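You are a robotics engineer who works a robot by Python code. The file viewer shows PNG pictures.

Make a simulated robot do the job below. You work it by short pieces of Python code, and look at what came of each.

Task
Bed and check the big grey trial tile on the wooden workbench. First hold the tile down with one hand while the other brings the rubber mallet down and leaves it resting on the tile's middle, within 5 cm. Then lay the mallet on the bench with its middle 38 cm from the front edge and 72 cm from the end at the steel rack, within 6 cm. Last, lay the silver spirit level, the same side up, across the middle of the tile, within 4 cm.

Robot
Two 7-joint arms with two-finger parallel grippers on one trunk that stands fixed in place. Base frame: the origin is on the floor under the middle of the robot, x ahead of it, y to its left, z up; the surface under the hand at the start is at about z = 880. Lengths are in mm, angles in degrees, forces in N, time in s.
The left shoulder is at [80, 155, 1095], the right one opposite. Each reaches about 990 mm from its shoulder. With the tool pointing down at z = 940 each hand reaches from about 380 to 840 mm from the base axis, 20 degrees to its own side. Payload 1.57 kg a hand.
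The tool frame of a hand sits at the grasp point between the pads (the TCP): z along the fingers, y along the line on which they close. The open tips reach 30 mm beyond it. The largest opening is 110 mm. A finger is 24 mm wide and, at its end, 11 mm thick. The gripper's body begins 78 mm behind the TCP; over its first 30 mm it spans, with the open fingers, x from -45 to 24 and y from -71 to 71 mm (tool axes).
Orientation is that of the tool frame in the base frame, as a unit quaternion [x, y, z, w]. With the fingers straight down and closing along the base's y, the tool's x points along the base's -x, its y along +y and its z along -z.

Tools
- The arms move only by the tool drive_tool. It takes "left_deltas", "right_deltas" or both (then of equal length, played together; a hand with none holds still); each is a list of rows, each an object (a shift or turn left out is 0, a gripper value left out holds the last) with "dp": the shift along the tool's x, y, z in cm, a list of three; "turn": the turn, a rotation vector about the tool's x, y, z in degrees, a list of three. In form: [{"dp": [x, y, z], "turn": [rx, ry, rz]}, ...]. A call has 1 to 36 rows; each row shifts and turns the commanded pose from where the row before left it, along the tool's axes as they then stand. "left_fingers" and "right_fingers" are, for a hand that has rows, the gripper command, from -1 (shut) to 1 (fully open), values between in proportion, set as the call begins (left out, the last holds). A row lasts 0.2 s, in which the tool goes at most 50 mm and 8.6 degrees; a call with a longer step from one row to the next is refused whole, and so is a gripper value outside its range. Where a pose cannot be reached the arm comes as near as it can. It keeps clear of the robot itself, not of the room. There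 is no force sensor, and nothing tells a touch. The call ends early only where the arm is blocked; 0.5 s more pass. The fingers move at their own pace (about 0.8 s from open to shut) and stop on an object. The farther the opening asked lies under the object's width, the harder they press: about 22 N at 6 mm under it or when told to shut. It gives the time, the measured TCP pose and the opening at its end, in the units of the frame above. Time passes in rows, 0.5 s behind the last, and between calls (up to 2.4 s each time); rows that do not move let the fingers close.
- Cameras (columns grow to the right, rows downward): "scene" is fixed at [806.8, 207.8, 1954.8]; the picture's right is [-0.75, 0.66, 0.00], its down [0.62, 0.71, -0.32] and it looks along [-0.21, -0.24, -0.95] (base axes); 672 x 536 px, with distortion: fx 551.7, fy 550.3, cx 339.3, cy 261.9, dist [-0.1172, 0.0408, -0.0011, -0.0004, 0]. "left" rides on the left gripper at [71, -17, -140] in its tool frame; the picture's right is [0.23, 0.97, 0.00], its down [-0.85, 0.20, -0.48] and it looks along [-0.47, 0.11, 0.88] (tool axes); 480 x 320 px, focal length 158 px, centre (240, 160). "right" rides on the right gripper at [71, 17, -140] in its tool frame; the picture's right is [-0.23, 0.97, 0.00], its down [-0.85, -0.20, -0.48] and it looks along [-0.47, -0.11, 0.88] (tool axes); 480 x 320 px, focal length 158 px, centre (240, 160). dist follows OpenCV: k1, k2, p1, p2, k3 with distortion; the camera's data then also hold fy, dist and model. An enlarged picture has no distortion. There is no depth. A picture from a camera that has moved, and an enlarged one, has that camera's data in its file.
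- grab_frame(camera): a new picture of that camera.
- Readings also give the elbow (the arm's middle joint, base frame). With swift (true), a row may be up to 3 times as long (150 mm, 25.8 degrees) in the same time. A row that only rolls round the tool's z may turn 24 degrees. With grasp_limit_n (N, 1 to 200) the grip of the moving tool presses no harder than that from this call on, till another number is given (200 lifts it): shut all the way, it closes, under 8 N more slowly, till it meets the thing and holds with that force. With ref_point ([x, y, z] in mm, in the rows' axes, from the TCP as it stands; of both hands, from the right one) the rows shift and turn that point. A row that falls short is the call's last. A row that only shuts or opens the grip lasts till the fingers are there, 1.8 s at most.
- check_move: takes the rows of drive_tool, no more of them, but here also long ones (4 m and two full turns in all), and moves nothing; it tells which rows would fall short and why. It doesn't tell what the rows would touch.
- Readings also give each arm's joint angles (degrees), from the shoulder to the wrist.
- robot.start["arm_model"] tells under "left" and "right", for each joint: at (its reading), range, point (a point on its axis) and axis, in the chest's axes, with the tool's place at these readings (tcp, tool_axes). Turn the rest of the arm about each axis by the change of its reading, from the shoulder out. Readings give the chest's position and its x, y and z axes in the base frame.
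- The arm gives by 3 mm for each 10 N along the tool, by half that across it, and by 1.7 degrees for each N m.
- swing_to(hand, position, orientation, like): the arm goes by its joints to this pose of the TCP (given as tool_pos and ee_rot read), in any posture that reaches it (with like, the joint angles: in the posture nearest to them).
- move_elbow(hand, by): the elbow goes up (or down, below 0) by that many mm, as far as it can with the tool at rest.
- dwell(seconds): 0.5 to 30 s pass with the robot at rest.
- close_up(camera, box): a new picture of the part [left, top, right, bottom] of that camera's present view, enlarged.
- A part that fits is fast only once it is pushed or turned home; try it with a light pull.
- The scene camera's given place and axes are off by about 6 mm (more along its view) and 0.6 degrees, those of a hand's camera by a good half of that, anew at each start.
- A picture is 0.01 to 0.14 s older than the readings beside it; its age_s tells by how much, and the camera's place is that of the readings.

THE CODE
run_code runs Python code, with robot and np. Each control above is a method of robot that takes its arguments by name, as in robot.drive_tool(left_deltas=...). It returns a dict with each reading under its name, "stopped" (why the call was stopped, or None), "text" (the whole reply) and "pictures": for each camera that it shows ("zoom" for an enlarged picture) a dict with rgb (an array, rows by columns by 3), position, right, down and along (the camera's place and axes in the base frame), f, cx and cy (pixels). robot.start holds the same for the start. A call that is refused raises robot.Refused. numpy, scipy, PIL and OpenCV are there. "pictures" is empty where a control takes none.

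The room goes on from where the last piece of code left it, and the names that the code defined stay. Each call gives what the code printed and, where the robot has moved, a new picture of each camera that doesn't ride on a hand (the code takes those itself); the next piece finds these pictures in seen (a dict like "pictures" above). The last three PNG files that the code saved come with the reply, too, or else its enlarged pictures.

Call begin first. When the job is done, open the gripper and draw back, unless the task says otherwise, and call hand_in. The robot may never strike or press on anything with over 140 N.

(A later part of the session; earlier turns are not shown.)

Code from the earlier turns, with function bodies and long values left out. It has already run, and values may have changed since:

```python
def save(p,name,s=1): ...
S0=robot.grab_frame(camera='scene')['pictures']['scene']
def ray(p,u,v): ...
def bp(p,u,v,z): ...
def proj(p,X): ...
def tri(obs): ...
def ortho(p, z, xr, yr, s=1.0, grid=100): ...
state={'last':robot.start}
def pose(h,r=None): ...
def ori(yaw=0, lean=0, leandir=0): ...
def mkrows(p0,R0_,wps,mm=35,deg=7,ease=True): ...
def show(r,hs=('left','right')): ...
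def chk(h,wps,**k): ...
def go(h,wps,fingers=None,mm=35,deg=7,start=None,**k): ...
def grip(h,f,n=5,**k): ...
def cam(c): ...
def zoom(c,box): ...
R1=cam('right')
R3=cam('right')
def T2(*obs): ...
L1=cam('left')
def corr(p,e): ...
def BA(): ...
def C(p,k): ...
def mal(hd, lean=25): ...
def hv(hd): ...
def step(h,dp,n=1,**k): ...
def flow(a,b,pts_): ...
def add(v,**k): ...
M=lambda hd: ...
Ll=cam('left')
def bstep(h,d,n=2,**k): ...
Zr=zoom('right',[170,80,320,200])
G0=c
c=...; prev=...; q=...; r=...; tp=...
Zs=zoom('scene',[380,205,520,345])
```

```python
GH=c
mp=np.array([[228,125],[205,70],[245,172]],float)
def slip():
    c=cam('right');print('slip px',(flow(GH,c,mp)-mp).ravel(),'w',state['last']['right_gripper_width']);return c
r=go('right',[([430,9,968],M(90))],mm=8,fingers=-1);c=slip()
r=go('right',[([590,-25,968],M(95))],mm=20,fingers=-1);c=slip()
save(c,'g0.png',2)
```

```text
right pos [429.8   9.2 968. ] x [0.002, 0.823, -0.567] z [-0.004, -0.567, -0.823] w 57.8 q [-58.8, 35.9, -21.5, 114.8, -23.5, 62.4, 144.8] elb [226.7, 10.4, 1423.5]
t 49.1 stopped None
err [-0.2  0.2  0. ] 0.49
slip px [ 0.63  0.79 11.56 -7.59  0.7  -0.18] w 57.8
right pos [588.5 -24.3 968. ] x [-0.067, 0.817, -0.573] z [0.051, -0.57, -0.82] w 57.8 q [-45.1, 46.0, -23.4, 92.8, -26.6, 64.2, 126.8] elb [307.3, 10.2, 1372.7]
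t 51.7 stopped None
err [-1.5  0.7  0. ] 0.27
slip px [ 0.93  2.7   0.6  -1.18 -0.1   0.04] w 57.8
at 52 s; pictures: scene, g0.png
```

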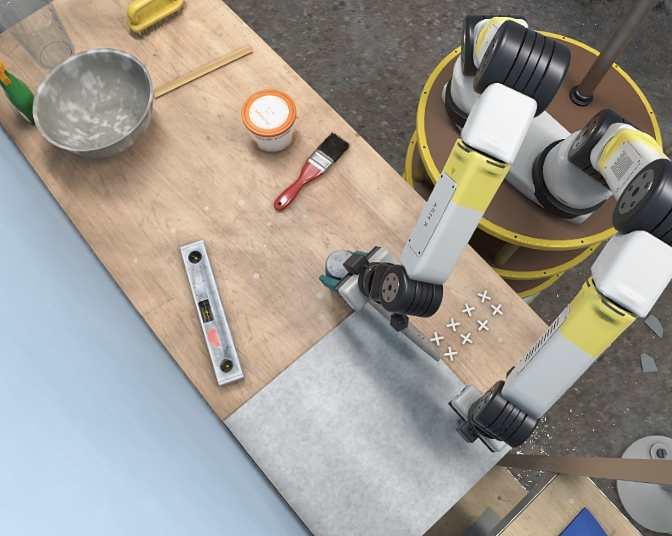

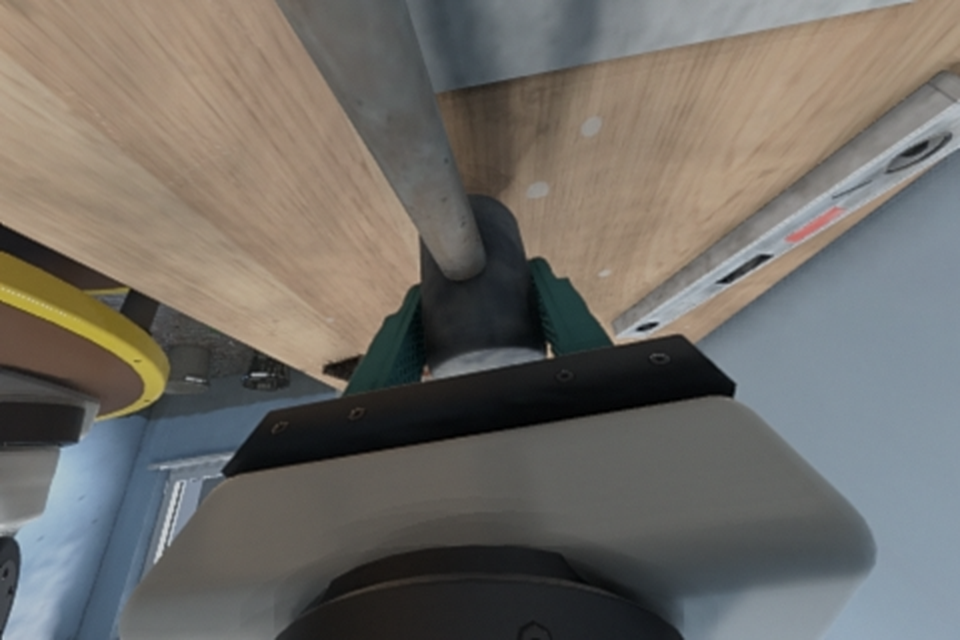

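```python
r=go('right',[([640,20,975],M(165))],mm=20,deg=5,fingers=-1);c=slip()
r=go('right',[([680,120,980],M(235))],mm=20,deg=5,fingers=-1);c=slip()
TM=np.array([745.5,237.5,0])
P1=TM-hv(235)*8
r=go('right',[(P1+[0,0,990],M(235))],mm=20,deg=5,fingers=-1);c=slip()
save(c,'g0.png',2);save(cam('left'),'l.png',2);print(r['left_tool_pos'])
```

```text
right pos [641.8  19.2 975.8] x [-0.794, 0.206, -0.572] z [0.553, -0.146, -0.82] w 57.8 q [-42.3, 34.2, -19.1, 111.9, -60.6, 23.0, 94.7] elb [273.6, -47.8, 1420.8]
t 55.5 stopped None
err [ 1.8 -0.8  0.8] 0.42
slip px [ -1.93  -5.58 -87.56 169.88  -1.14   0.36] w 57.8
right pos [678.2 120.8 980.5] x [-0.471, -0.67, -0.574] z [0.331, 0.468, -0.819] w 57.8 q [12.9, 48.0, 46.9, 97.8, -49.4, 25.8, 0.2] elb [387.5, -233.7, 1328.5]
t 59.8 stopped None
err [-1.8  0.8  0.5] 0.17
slip px [ -1.44  -0.92 -80.69 168.69   0.41  -0.  ] w 57.8
right pos [750.5 244.3 990.1] x [-0.472, -0.671, -0.572] z [0.333, 0.465, -0.82] w 57.8 q [-4.5, 62.3, 46.5, 67.6, -48.9, 39.4, -2.5] elb [434.2, -122.8, 1260.3]
t 63.0 stopped None
err [0.41 0.25 0.1 ] 0.38
slip px [ -4.46   0.4  -79.17 167.07  -0.37   0.31] w 57.8
[594.6, 340.7, 918.8]
at 63 s; pictures: scene, g0.png, l.png
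```

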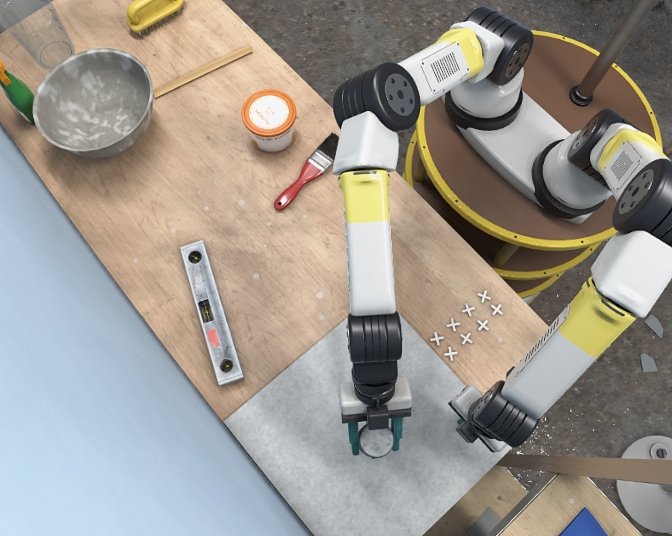

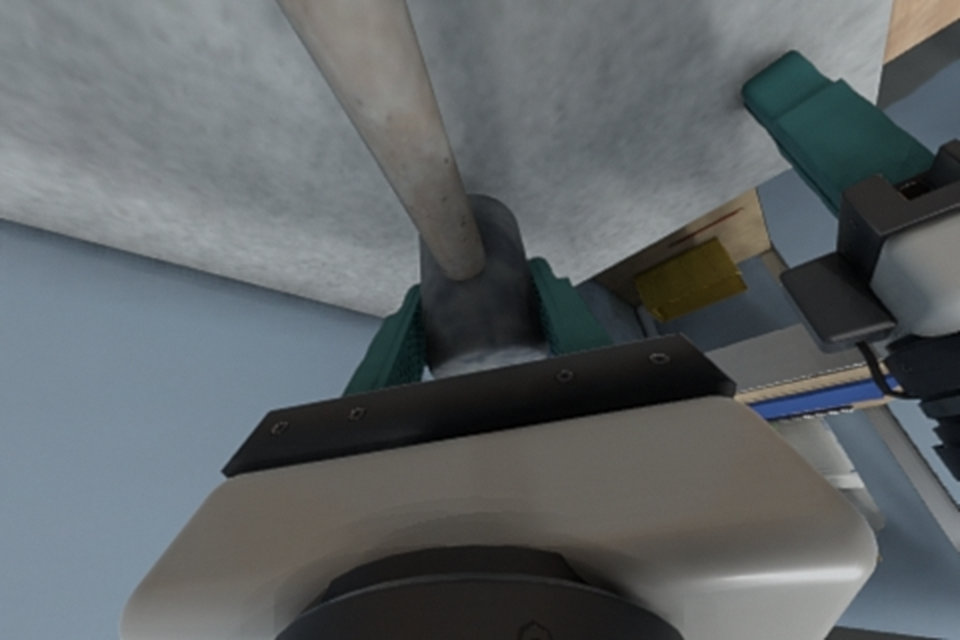

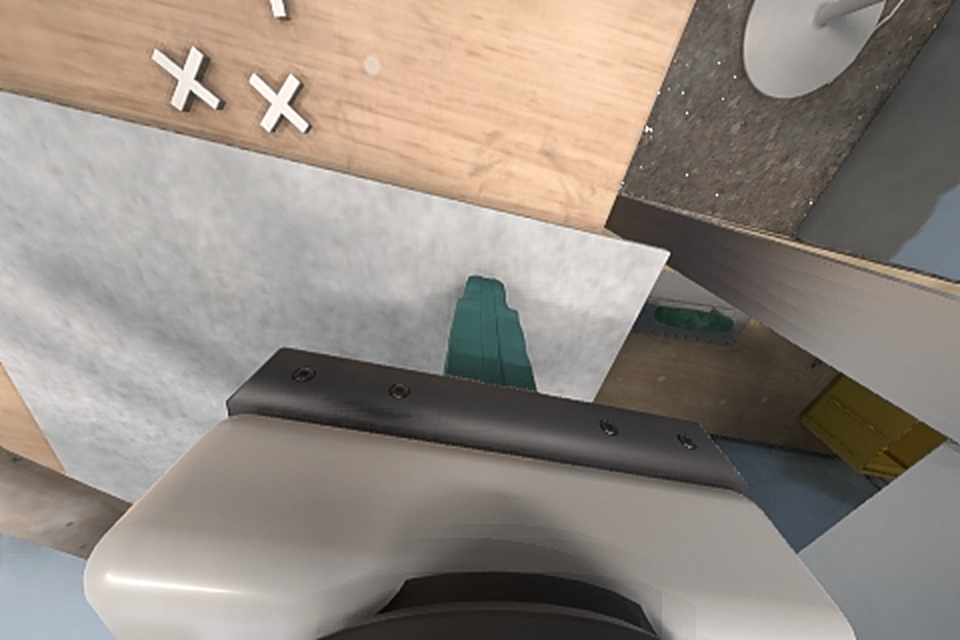

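```python
r=step('left',[0,0,1.5],1);print(r['left_tool_pos'])
r=go('right',[(P1+[0,0,953],M(235))],mm=15,fingers=-1)
prev=cam('right');tp=np.array([[372,46],[396,27],[345,140]],float)
for d in [-2,-2,-2,-2,-2]:
    r=bstep('right',[0,0,d],1,right_fingers=-1);c=cam('right');q=flow(prev,c,tp)
    print(r['right_tool_pos'],r['right_gripper_width'],r['stopped'],(q-tp).ravel());tp=q;prev=c
save(c,'g0.png',2)
```

```text
[594.6, 340.7, 918.8]
right pos [750.2 244.3 952.3] x [-0.465, -0.674, -0.574] z [0.328, 0.471, -0.819] w 57.8 q [-4.3, 64.6, 44.6, 68.8, -49.9, 35.7, -2.6] elb [444.5, -122.2, 1243.8]
t 64.7 stopped None
err [ 0.11  0.25 -0.7 ] 0.32
[751.0, 244.5, 949.2] 57.8 None [-9.49  7.31 -4.93  6.98 -2.41  2.96]
[751.4, 244.9, 947.9] 57.8 None [1.18 0.72 1.3  0.92 0.14 0.94]
[751.9, 245.9, 946.4] 57.8 None [  8.77  -4.55  40.1  -42.2    2.23  -0.99]
[751.8, 245.8, 946.4] 57.8 None [-1.    0.74 -4.2   4.15 -0.15  0.01]
[751.9, 245.8, 946.4] 57.8 None [ 4.15 -3.04 77.19 -5.51  1.08 -0.75]
at 68 s; pictures: scene, g0.png
```

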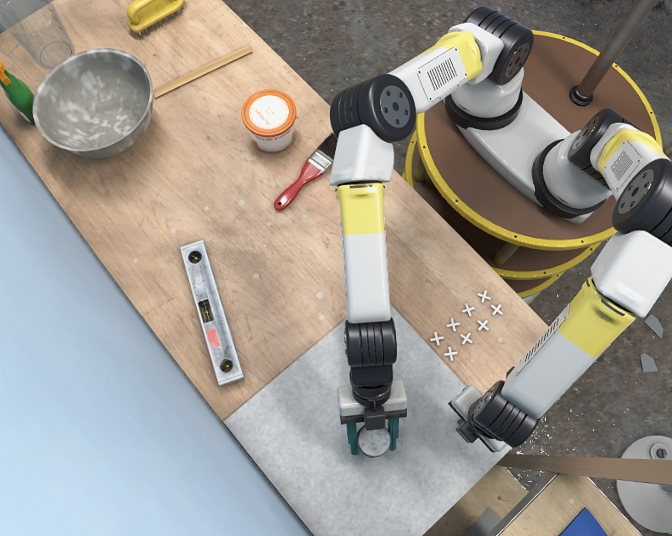

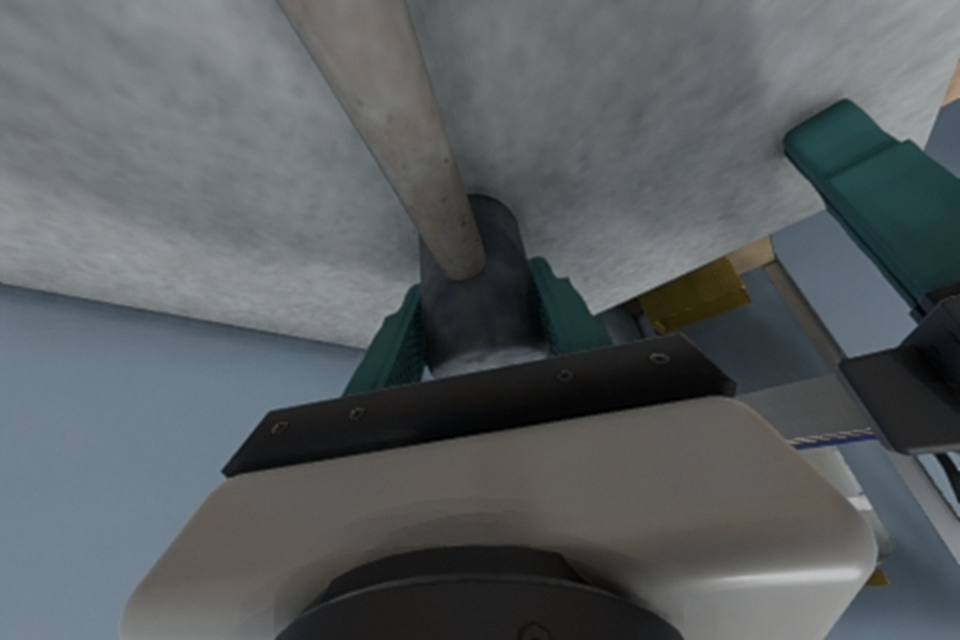

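```python
r=bstep('right',[0,0,3],1)
r=grip('right',0.9,n=6)
g1p,g1R=pose('right')
r=go('right',[(g1p+[0,0,90]+hv(235)*40,M(235))],mm=20)
r=robot.dwell(seconds=2.5);state['last']=r;show(r)
Sa=cam('scene');Ra=cam('right')
save(Ra,'g0.png',2)
save(ortho(C(Sa,'s'),976,(450,1000),(-50,500),1.5,50),'o1.png')
```

```text
right pos [750.8 244.1 943.2] x [-0.469, -0.674, -0.571] z [0.325, 0.469, -0.821] w 104.1 q [-4.4, 65.3, 44.2, 68.5, -49.7, 35.4, -2.8] elb [444.1, -121.6, 1240.9]
t 70.2 stopped None
right pos [ 727.2  212.7 1035.9] x [-0.469, -0.674, -0.571] z [0.325, 0.469, -0.821] w 104.1 q [0.4, 55.3, 49.2, 75.0, -46.4, 40.6, -2.7] elb [414.4, -160.3, 1297.2]
t 72.0 stopped None
err [-0.66  1.37  2.7 ] 0.27
left pos [594.7 340.7 918.8] x [-1.0, 0.004, 0.0] z [0.0, 0.002, -1.0] w 0.0 q [15.8, 34.7, -3.8, 97.3, -9.2, 45.2, -12.7] elb [324.6, 271.6, 1378.0]
right pos [ 727.2  212.9 1035.7] x [-0.469, -0.674, -0.571] z [0.325, 0.469, -0.821] w 104.1 q [0.4, 55.3, 49.2, 75.0, -46.4, 40.6, -2.8] elb [414.4, -160.3, 1297.2]
t 74.5 stopped None
at 75 s; pictures: scene, g0.png, o1.png
```

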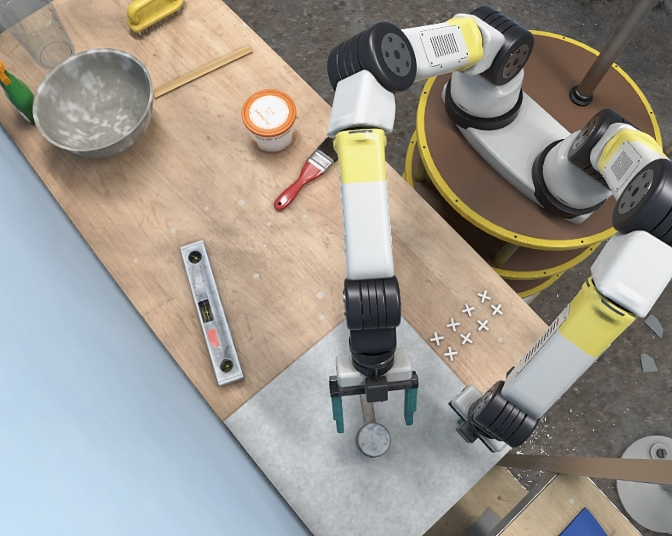

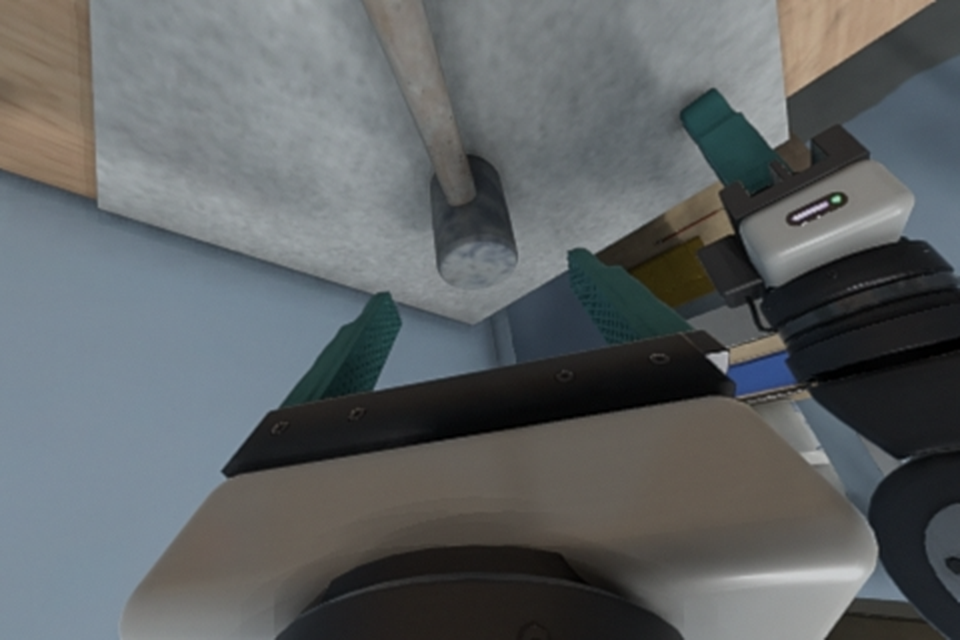

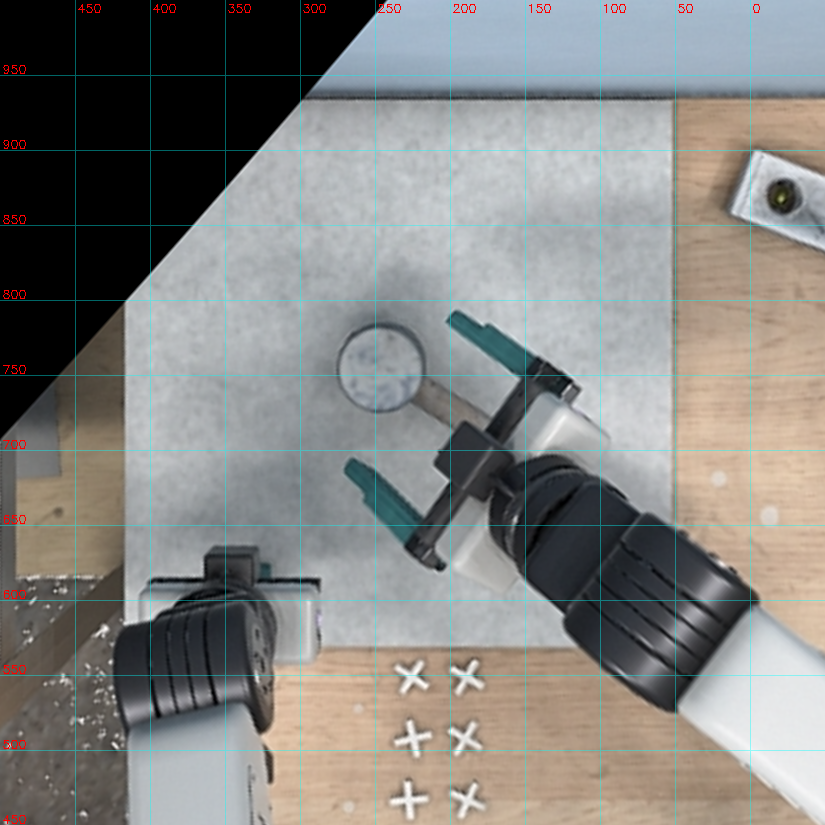

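```python
H1=np.array([753,245.5,0])
r=go('right',[(H1+hv(235)*20+[0,0,975],M(235)),(H1+[0,0,942],M(235))],mm=15)
r=grip('right',-1,n=9)
r=grip('right',-1,n=3)
GH=cam('right');gp,gR=pose('right')
for d in [3,3,4,5]:
    r=bstep('right',[0,0,d],right_fingers=-1);c=cam('right')
    print(r['right_tool_pos'],r['right_gripper_width'],r['stopped'],(flow(GH,c,mp)-mp).ravel())
save(np.hstack([GH['rgb'],c['rgb']]),'g0.png',1.5)
```

```text
right pos [755.2 245.5 942.6] x [-0.463, -0.674, -0.576] z [0.333, 0.47, -0.818] w 104.1 q [-4.4, 65.9, 44.7, 68.0, -51.1, 35.3, -2.4] elb [445.6, -123.7, 1236.8]
t 77.4 stopped None
err [2.2 0.  0.6] 0.5
right pos [755.5 245.3 942.7] x [-0.467, -0.669, -0.578] z [0.335, 0.471, -0.816] w 57.8 q [-4.4, 65.8, 44.4, 68.3, -51.1, 34.7, -1.8] elb [447.1, -120.9, 1240.0]
t 80.1 stopped None
right pos [755.5 245.3 942.7] x [-0.467, -0.669, -0.578] z [0.335, 0.471, -0.816] w 57.8 q [-4.4, 65.8, 44.4, 68.3, -51.1, 34.7, -1.8] elb [447.1, -120.9, 1240.0]
t 80.8 stopped None
[755.9, 244.1, 942.9] 57.8 None [ 1.67  2.99  4.61 12.62  0.34 -0.1 ]
[753.9, 246.4, 946.9] 57.8 None [0.19 0.37 0.42 0.38 0.04 0.01]
[754.6, 244.5, 951.5] 57.8 None [-1.87 -3.62 -2.37 -6.45 -0.43  0.15]
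[753.0, 245.3, 956.2] 57.8 None [ 1.95  3.7   5.96 12.86  0.61 -0.18]
at 84 s; pictures: scene, g0.png
```

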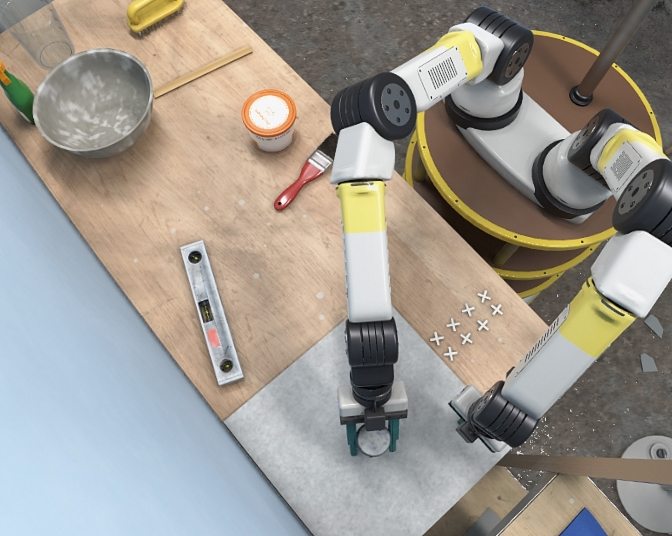

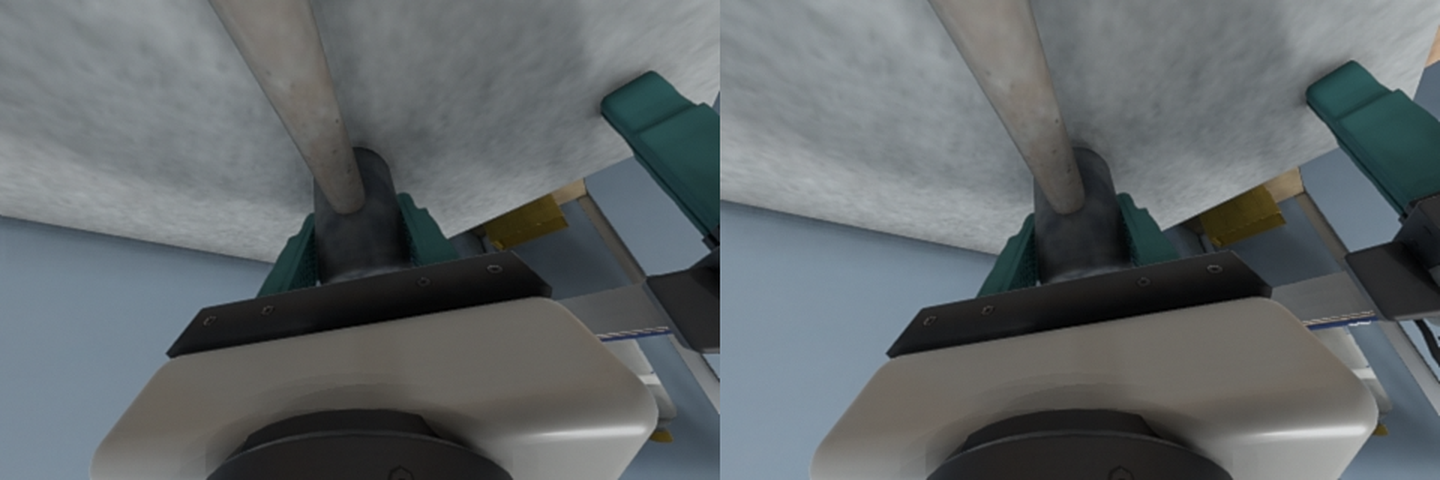

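```python
P2=TM-hv(235)*90
r=go('right',[(H1+[0,0,975],M(235)),(P2+[0,0,975],M(235))],mm=15,fingers=-1)
c=cam('right');save(c,'g1.png',1.5)
r=go('right',[(P2+[0,0,948],M(235))],mm=12,fingers=-1)
for d in [-2,-2,-2,-2,-2]:
    r=bstep('right',[0,0,d],1,right_fingers=-1)
    print(r['right_tool_pos'],r['right_gripper_width'],r['stopped'],r['left_tool_pos'])
c=cam('right');save(c,'g0.png',1.5)
```

```text
right pos [798.5 311.4 974.3] x [-0.472, -0.672, -0.57] z [0.327, 0.467, -0.822] w 57.8 q [-17.5, 76.8, 47.8, 34.6, -45.9, 51.5, -14.3] elb [439.6, -22.5, 1180.0]
t 86.7 stopped None
err [ 1.38  0.18 -0.7 ] 0.25
right pos [798.1 310.4 948.9] x [-0.472, -0.672, -0.57] z [0.327, 0.467, -0.822] w 57.8 q [-16.5, 77.6, 46.7, 37.7, -46.3, 48.2, -13.3] elb [445.1, -29.3, 1174.0]
t 88.1 stopped None
err [ 0.98 -0.82  0.9 ] 0.25
[797.1, 310.7, 946.6] 57.8 None [594.8, 340.8, 918.8]
[796.8, 310.9, 945.1] 57.8 None [594.8, 340.8, 918.8]
[796.0, 309.8, 943.4] 57.8 None [594.8, 340.8, 918.8]
[796.1, 309.9, 942.3] 57.8 None [594.8, 340.8, 918.8]
[796.1, 309.9, 942.3] 57.8 None [594.8, 340.8, 918.8]
at 91 s; pictures: scene, g1.png, g0.png
```

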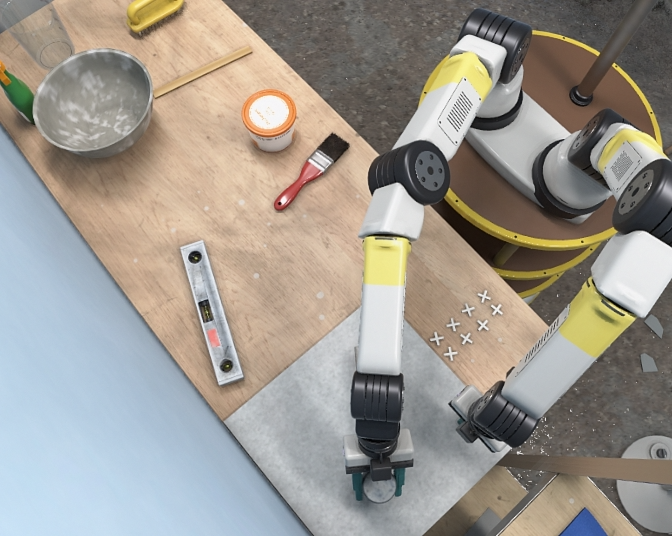

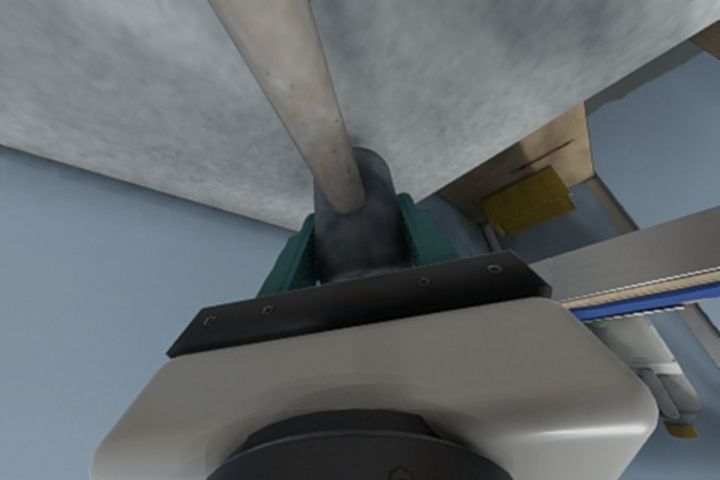

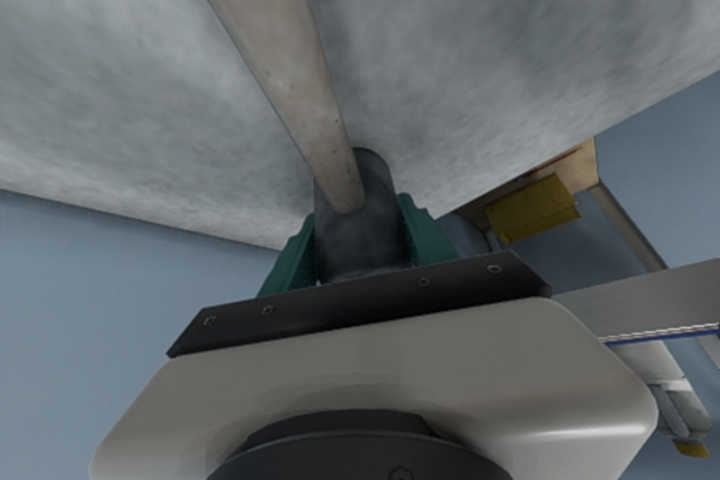

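```python
r=bstep('right',[0,0,2],1)
r=grip('right',0.9,n=6)
g2p,g2R=pose('right')
r=go('right',[(g2p+[0,0,100]+hv(235)*50,M(235))],mm=20)
r=robot.dwell(seconds=3);state['last']=r;show(r)
Sa=cam('scene');Ra=cam('right')
save(Ra,'g0.png',2)
save(ortho(C(Sa,'s'),976,(450,1000),(-50,500),1.5,50),'o1.png')
```

```text
right pos [795.9 309.7 941.8] x [-0.468, -0.676, -0.57] z [0.326, 0.468, -0.822] w 104.1 q [-16.4, 78.2, 46.5, 37.7, -46.1, 47.7, -13.9] elb [448.7, -27.8, 1170.3]
t 93.2 stopped None
right pos [ 767.   270.6 1040.3] x [-0.468, -0.669, -0.576] z [0.326, 0.475, -0.817] w 104.1 q [-9.2, 64.3, 49.3, 54.5, -46.3, 48.7, -7.5] elb [434.4, -91.7, 1256.2]
t 95.6 stopped None
err [-0.22  1.86 -1.5 ] 0.39
left pos [594.9 340.8 918.8] x [-1.0, 0.004, 0.0] z [0.0, 0.002, -1.0] w 0.0 q [15.8, 34.7, -3.8, 97.3, -9.2, 45.2, -12.7] elb [325.6, 275.0, 1377.9]
right pos [ 767.   270.6 1040.2] x [-0.468, -0.669, -0.576] z [0.326, 0.475, -0.817] w 104.1 q [-9.2, 64.3, 49.3, 54.5, -46.3, 48.7, -7.5] elb [434.4, -91.7, 1256.2]
t 98.6 stopped None
at 99 s; pictures: scene, g0.png, o1.png
```

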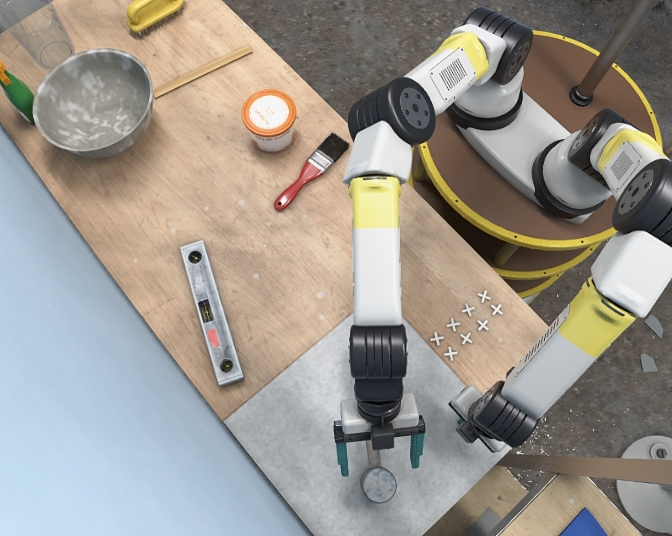

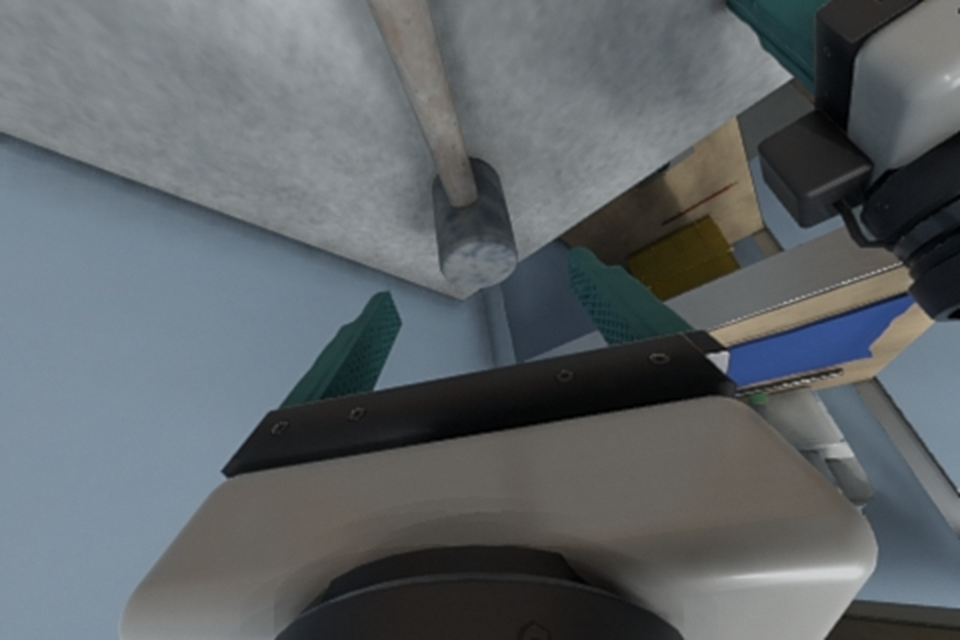

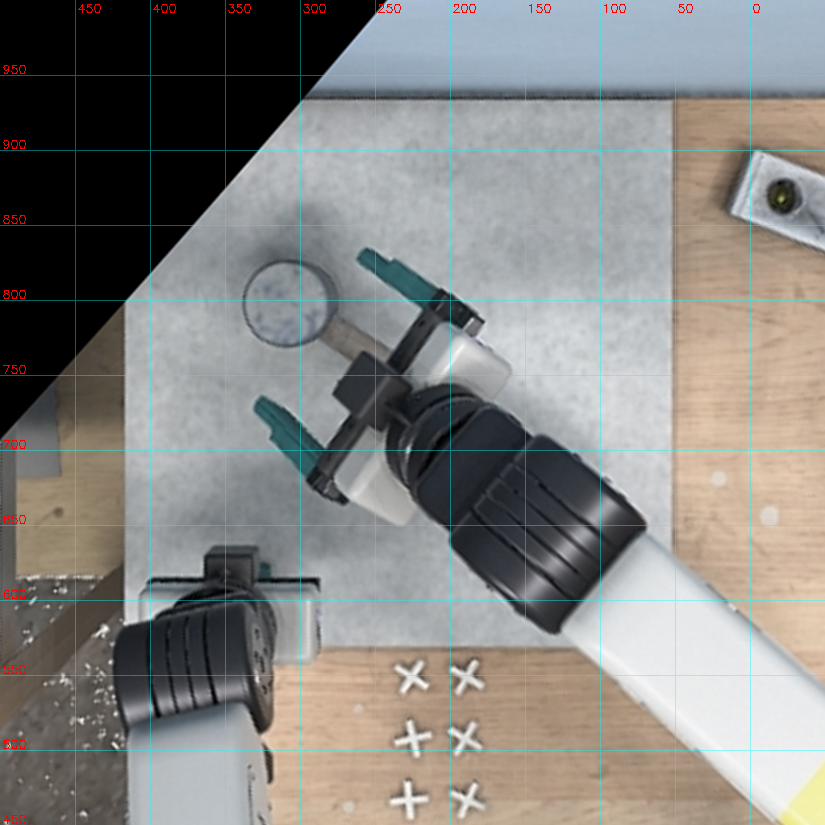

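```python
r=go('left',[([595,340,960],ori(0))],mm=15)
r=go('left',[([470,320,1130],ori(0))],mm=35)
r=robot.dwell(seconds=1.5);state['last']=r
Sb=cam('scene')
cs=C(Sb,'s')
# front edge and end of the bench, from the fitted cameras
for nm,p,k,uvs in [('S0',S0,'s',[(551,330),(220,0),(357,135)]),('L1',L1,'l',[(584/2,123/2),(300/2,41/2),(528/2,310/2)]),('R3',R3,'r',[(311/2,0),(443/2,375/2)]),('R1',R1,'r',[(166/2,0),(114/2,498/2)])]:
    print(nm,[bp(C(p,k),u,v,879).round(0).tolist() for u,v in uvs])
save(ortho(cs,879,(300,1000),(-700,500),1.1,100),'o1.png')
```

```text
left pos [593.9 338.9 955.4] x [-1.0, -0.008, 0.0] z [0.0, -0.002, -1.0] w 0.0 q [15.1, 31.4, -3.7, 96.4, -8.8, 49.5, -12.2] elb [306.0, 270.3, 1396.6]
t 100.0 stopped None
err [-1.1 -1.1 -4.6] 0.47
left pos [ 468.4  322.2 1128.5] x [-1.0, 0.002, 0.002] z [-0.002, 0.006, -1.0] w 0.0 q [13.3, 3.7, -3.8, 107.1, -9.6, 66.6, -13.6] elb [143.1, 233.4, 1475.3]
t 102.4 stopped None
err [-1.6  2.2 -1.5] 0.38
S0 [[334.0, 331.0, 879.0], [331.0, -800.0, 879.0], [334.0, -267.0, 879.0]]
L1 [[330.0, 395.0, 879.0], [329.0, 122.0, 879.0], [542.0, 403.0, 879.0]]
R3 [[333.0, 269.0, 879.0], [329.0, -139.0, 879.0]]
R1 [[336.0, -216.0, 879.0], [332.0, -1097.0, 879.0]]
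at 104 s; pictures: scene, o1.png
```

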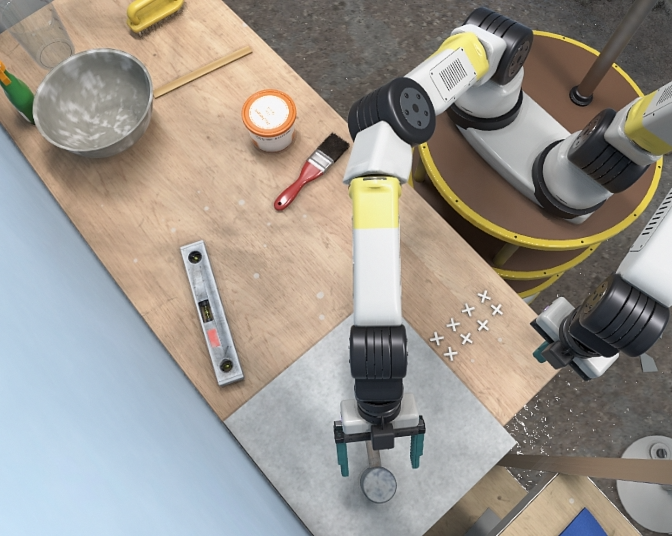

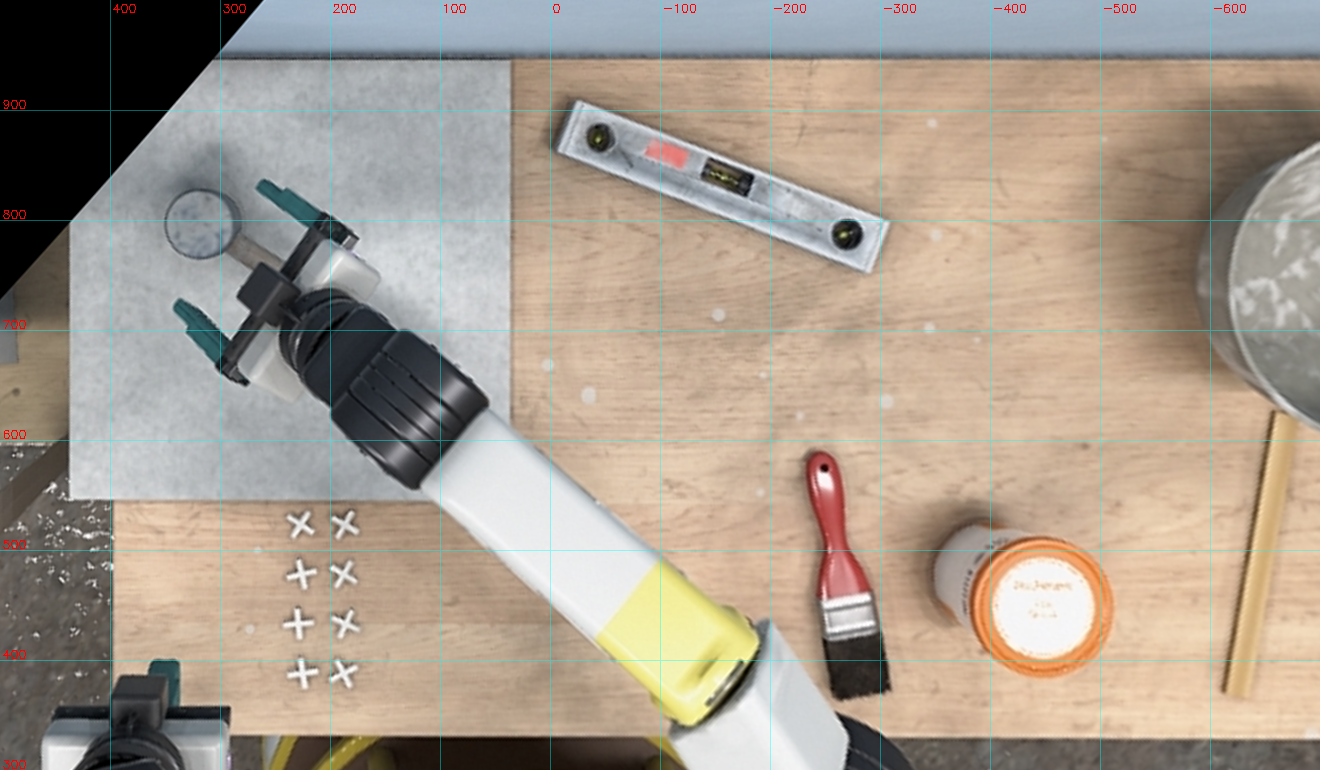

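```python
TG=np.array([712,-321,0.]);HD=103
H3=TG-hv(HD)*63;print(H3)
H2=np.array([797,309,0])
wp=[(H2+[0,0,942],M(235)),(H2+[0,0,972],M(235)),([680,120,972],M(235)),([640,0,968],M(165)),([670,-200,965],M(HD)),(H3+[0,0,965],M(HD)),(H3+[0,0,932],M(HD))]
print(chk('right',wp))
r=go('right',[(H2+hv(235)*20+[0,0,975],M(235)),(H2+[0,0,942],M(235))],mm=15)
r=grip('right',-1,n=9)
r=grip('right',-1,n=3)
GH=cam('right');gp,gR=pose('right')
for d in [3,3,4,5]:
    r=bstep('right',[0,0,d],right_fingers=-1);c=cam('right')
    print(r['right_tool_pos'],r['right_gripper_width'],r['stopped'],(flow(GH,c,mp)-mp).ravel())
save(np.hstack([GH['rgb'],c['rgb']]),'g0.png',1.5)
```

```text
[ 726.17 -382.39    0.  ]
every row is in reach
right pos [798.1 307.8 943.2] x [-0.473, -0.669, -0.573] z [0.328, 0.47, -0.819] w 104.1 q [-15.9, 78.0, 46.8, 38.3, -46.3, 47.3, -13.3] elb [445.5, -31.1, 1171.5]
t 106.8 stopped None
err [ 1.1 -1.2  1.2] 0.25
right pos [797.8 308.  942.3] x [-0.476, -0.67, -0.57] z [0.328, 0.466, -0.822] w 57.9 q [-16.2, 78.0, 46.6, 38.0, -46.4, 47.5, -13.2] elb [443.8, -28.7, 1170.4]
t 109.5 stopped None
right pos [797.9 307.9 942.3] x [-0.476, -0.67, -0.57] z [0.328, 0.466, -0.822] w 57.9 q [-16.2, 78.0, 46.6, 38.0, -46.4, 47.5, -13.2] elb [443.8, -28.7, 1170.4]
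t 110.2 stopped None
[798.7, 307.6, 942.8] 57.9 None [-0.79 -1.54  0.05 -1.74 -0.37  0.07]
[797.9, 306.9, 946.8] 57.9 None [ -2.43  -6.75 -19.15 -34.96  -1.12   0.27]
[797.3, 306.7, 951.8] 57.9 None [ 0.29  0.8  -0.15  0.69  0.18 -0.13]
[799.7, 306.9, 958.7] 57.9 None [-0.07 -0.02 -0.08 -0.26 -0.24  0.  ]
at 114 s; pictures: scene, g0.png
```

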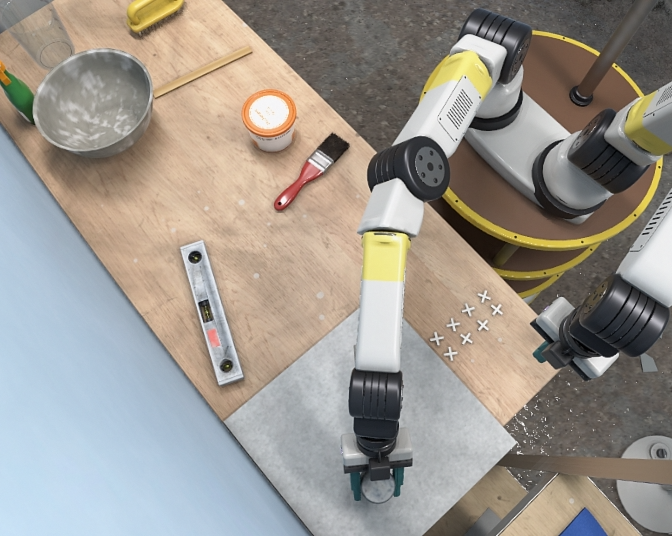

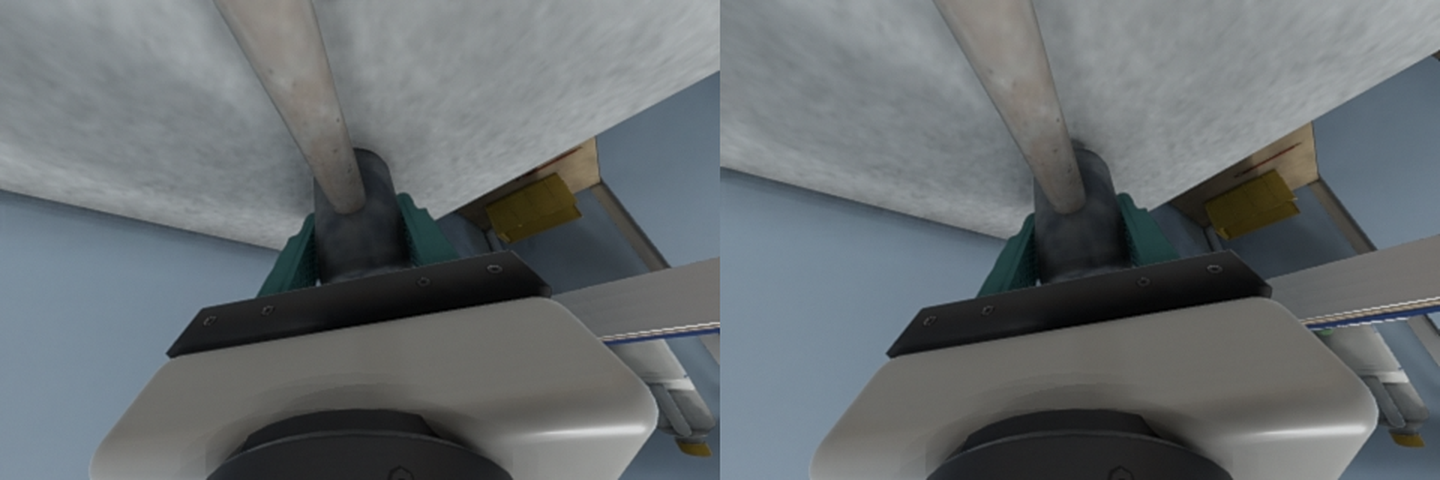

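```python
r=go('right',[(H2+[0,0,972],M(235)),([680,120,972],M(235))],mm=20,deg=5,fingers=-1);c1=cam('right')
r=go('right',[([640,0,968],M(165))],mm=20,deg=5,fingers=-1);c2=cam('right')
r=go('right',[([665,-180,968],M(HD))],mm=20,deg=5,fingers=-1);c3=cam('right')
save(np.vstack([np.hstack([GH['rgb'],c1['rgb']]),np.hstack([c2['rgb'],c3['rgb']])]),'g0.png',1.4)
```

```text
right pos [678.6 120.4 971.9] x [-0.476, -0.666, -0.574] z [0.328, 0.472, -0.819] w 57.9 q [13.3, 49.0, 47.0, 98.1, -50.6, 25.1, 0.9] elb [389.7, -237.0, 1322.0]
t 118.4 stopped None
err [-1.4  0.4 -0.1] 0.48
right pos [640.1   1.6 968.1] x [-0.792, 0.204, -0.575] z [0.556, -0.146, -0.818] w 57.9 q [-48.9, 35.9, -29.9, 114.3, -54.9, 16.1, 90.3] elb [259.6, -25.3, 1417.2]
t 122.0 stopped None
err [0.1 1.6 0.1] 0.53
right pos [ 662.6 -180.1  967.6] x [-0.182, 0.799, -0.573] z [0.128, -0.558, -0.82] w 57.9 q [-34.9, 45.6, -33.7, 93.7, -27.9, 48.7, 105.8] elb [343.4, -38.0, 1368.8]
t 125.5 stopped None
err [-2.4 -0.1 -0.4] 0.16
at 125 s; pictures: scene, g0.png
```

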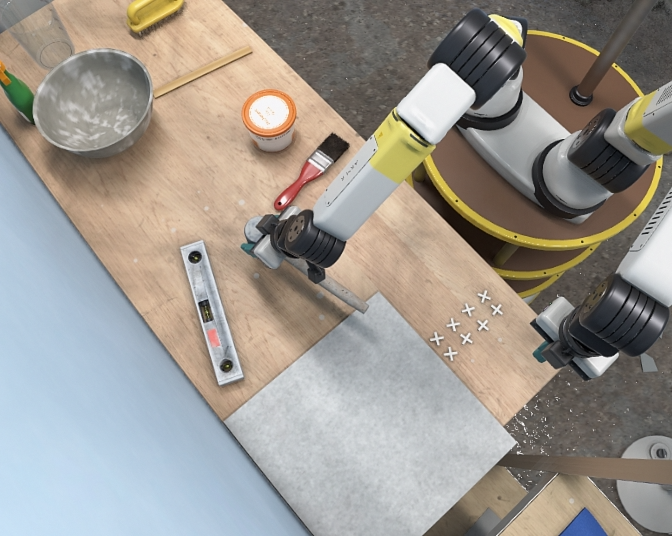

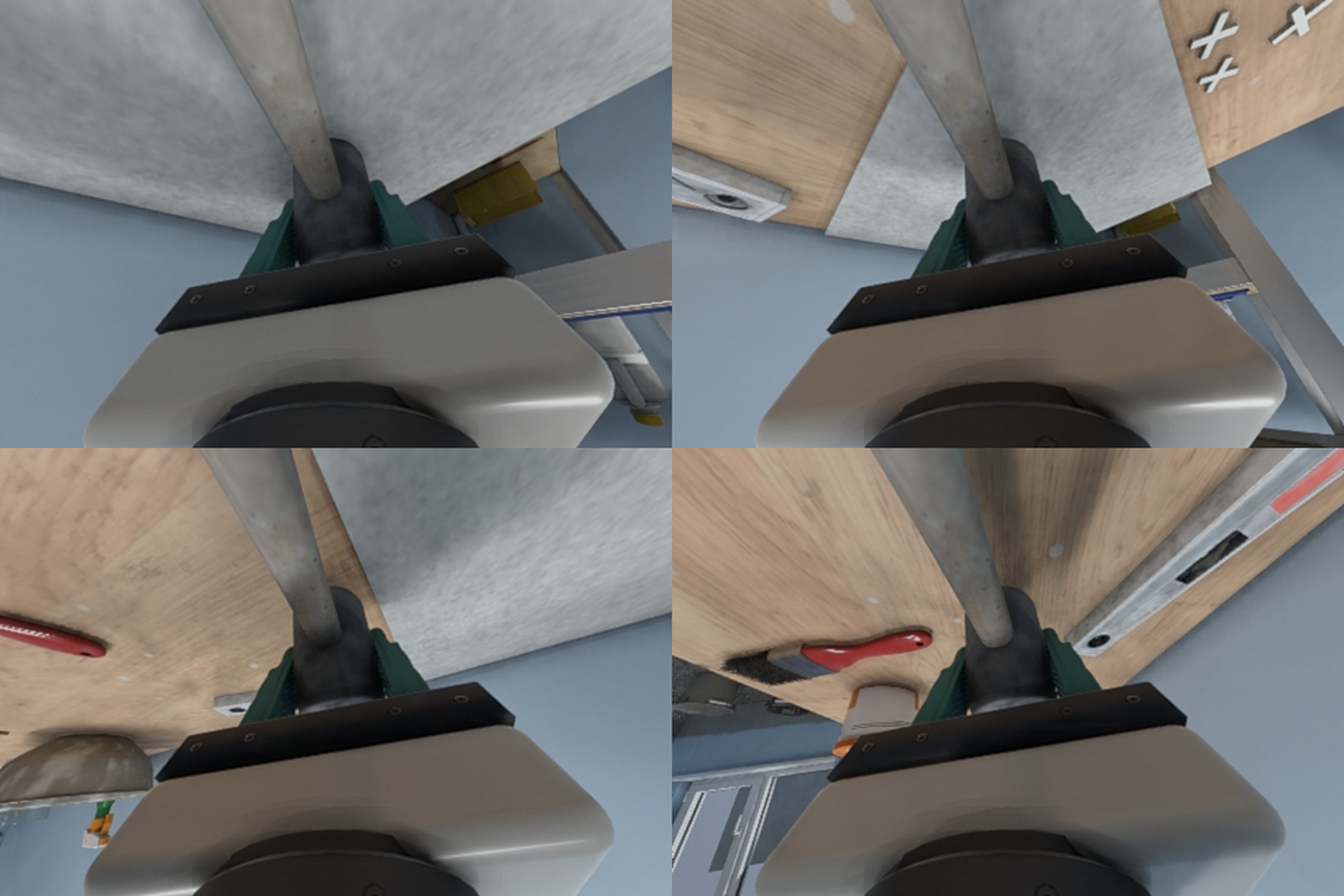

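```python
r=go('right',[([700,-330,968],M(HD)),(H3+[0,0,965],M(HD)),(H3+[0,0,941],M(HD))],mm=17,fingers=-1)
zs=[r['right_tool_pos'][2]]
for i in range(8):
    r=bstep('right',[0,0,-2],1,right_fingers=-1);zs.append(r['right_tool_pos'][2])
    print(r['right_tool_pos'],r['right_gripper_width'],r['stopped'])
    if zs[-2]-zs[-1]<0.25 and zs[-1]<938: break
c=cam('right');save(c,'g0.png',1.5)
```

```text
right pos [ 727.1 -384.9  941.1] x [-0.18, 0.799, -0.574] z [0.129, -0.56, -0.819] w 57.9 q [-10.3, 51.2, -31.2, 79.1, -27.0, 41.9, 87.7] elb [404.5, -152.0, 1317.8]
t 129.9 stopped None
err [ 0.93 -2.51  0.1 ] 0.23
[727.3, -383.4, 939.6] 57.9 None
[727.9, -384.3, 937.2] 57.9 None
[726.3, -383.6, 936.2] 57.9 None
[725.3, -384.5, 934.9] 57.9 None
[725.3, -384.6, 934.8] 57.9 None
at 133 s; pictures: scene, g0.png
```

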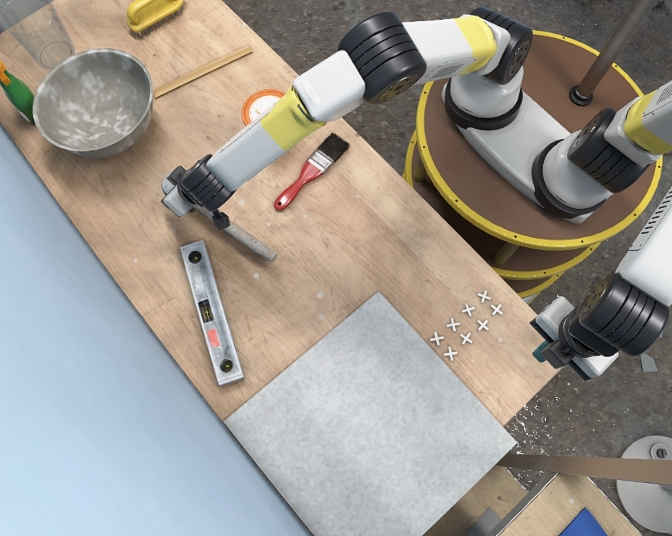

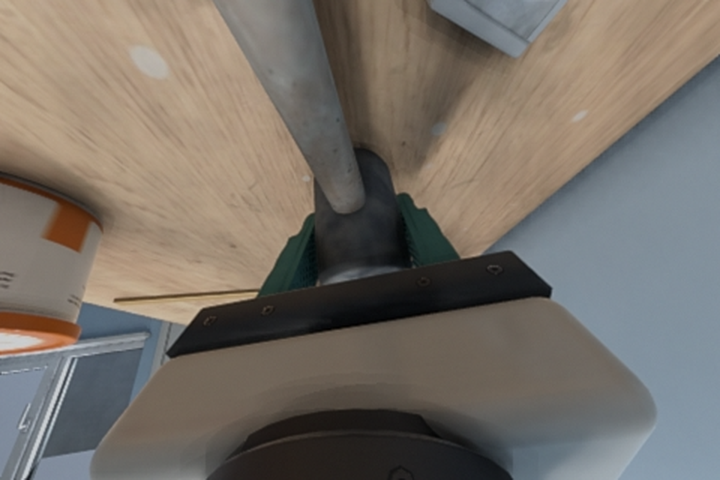

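```python
r=bstep('right',[0,0,2],1)
r=grip('right',0.9,n=6)
g3p,g3R=pose('right')
r=go('right',[(g3p+[0,0,100]+hv(HD)*45,M(HD))],mm=20)
Rm=cam('right')
r=go('right',[([690,-150,1090],mal(170,20)),([660,40,1110],mal(248.7,20))],mm=35,deg=7)
Sc=cam('scene')
Zm=zoom('scene',[150,160,300,290]);save(Zm,'z1.png')
save(ortho(C(Sc,'s'),924,(550,960),(-500,50),2,50),'o1.png')
save(Rm,'g0.png',2)
```

```text
right pos [ 726.4 -383.9  934.4] x [-0.179, 0.795, -0.579] z [0.129, -0.564, -0.815] w 104.6 q [-10.6, 52.0, -31.6, 79.5, -27.1, 41.0, 88.4] elb [408.3, -148.9, 1315.5]
t 134.9 stopped None
right pos [ 716.8 -339.3 1034.7] x [-0.185, 0.799, -0.573] z [0.123, -0.559, -0.82] w 104.6 q [-16.7, 43.0, -32.0, 79.0, -26.6, 52.1, 85.6] elb [364.8, -134.8, 1366.3]
t 136.9 stopped None
err [0.52 0.75 0.3 ] 0.34
right pos [ 656.7   39.6 1111.3] x [-0.336, -0.877, -0.344] z [0.12, 0.322, -0.939] w 104.6 q [2.8, 32.2, 28.3, 82.6, -9.4, 58.4, -44.9] elb [317.1, -198.1, 1406.5]
t 142.5 stopped None
err [-3.3 -0.4  1.3] 0.43
at 143 s; pictures: scene, z1.png, o1.png, g0.png
```

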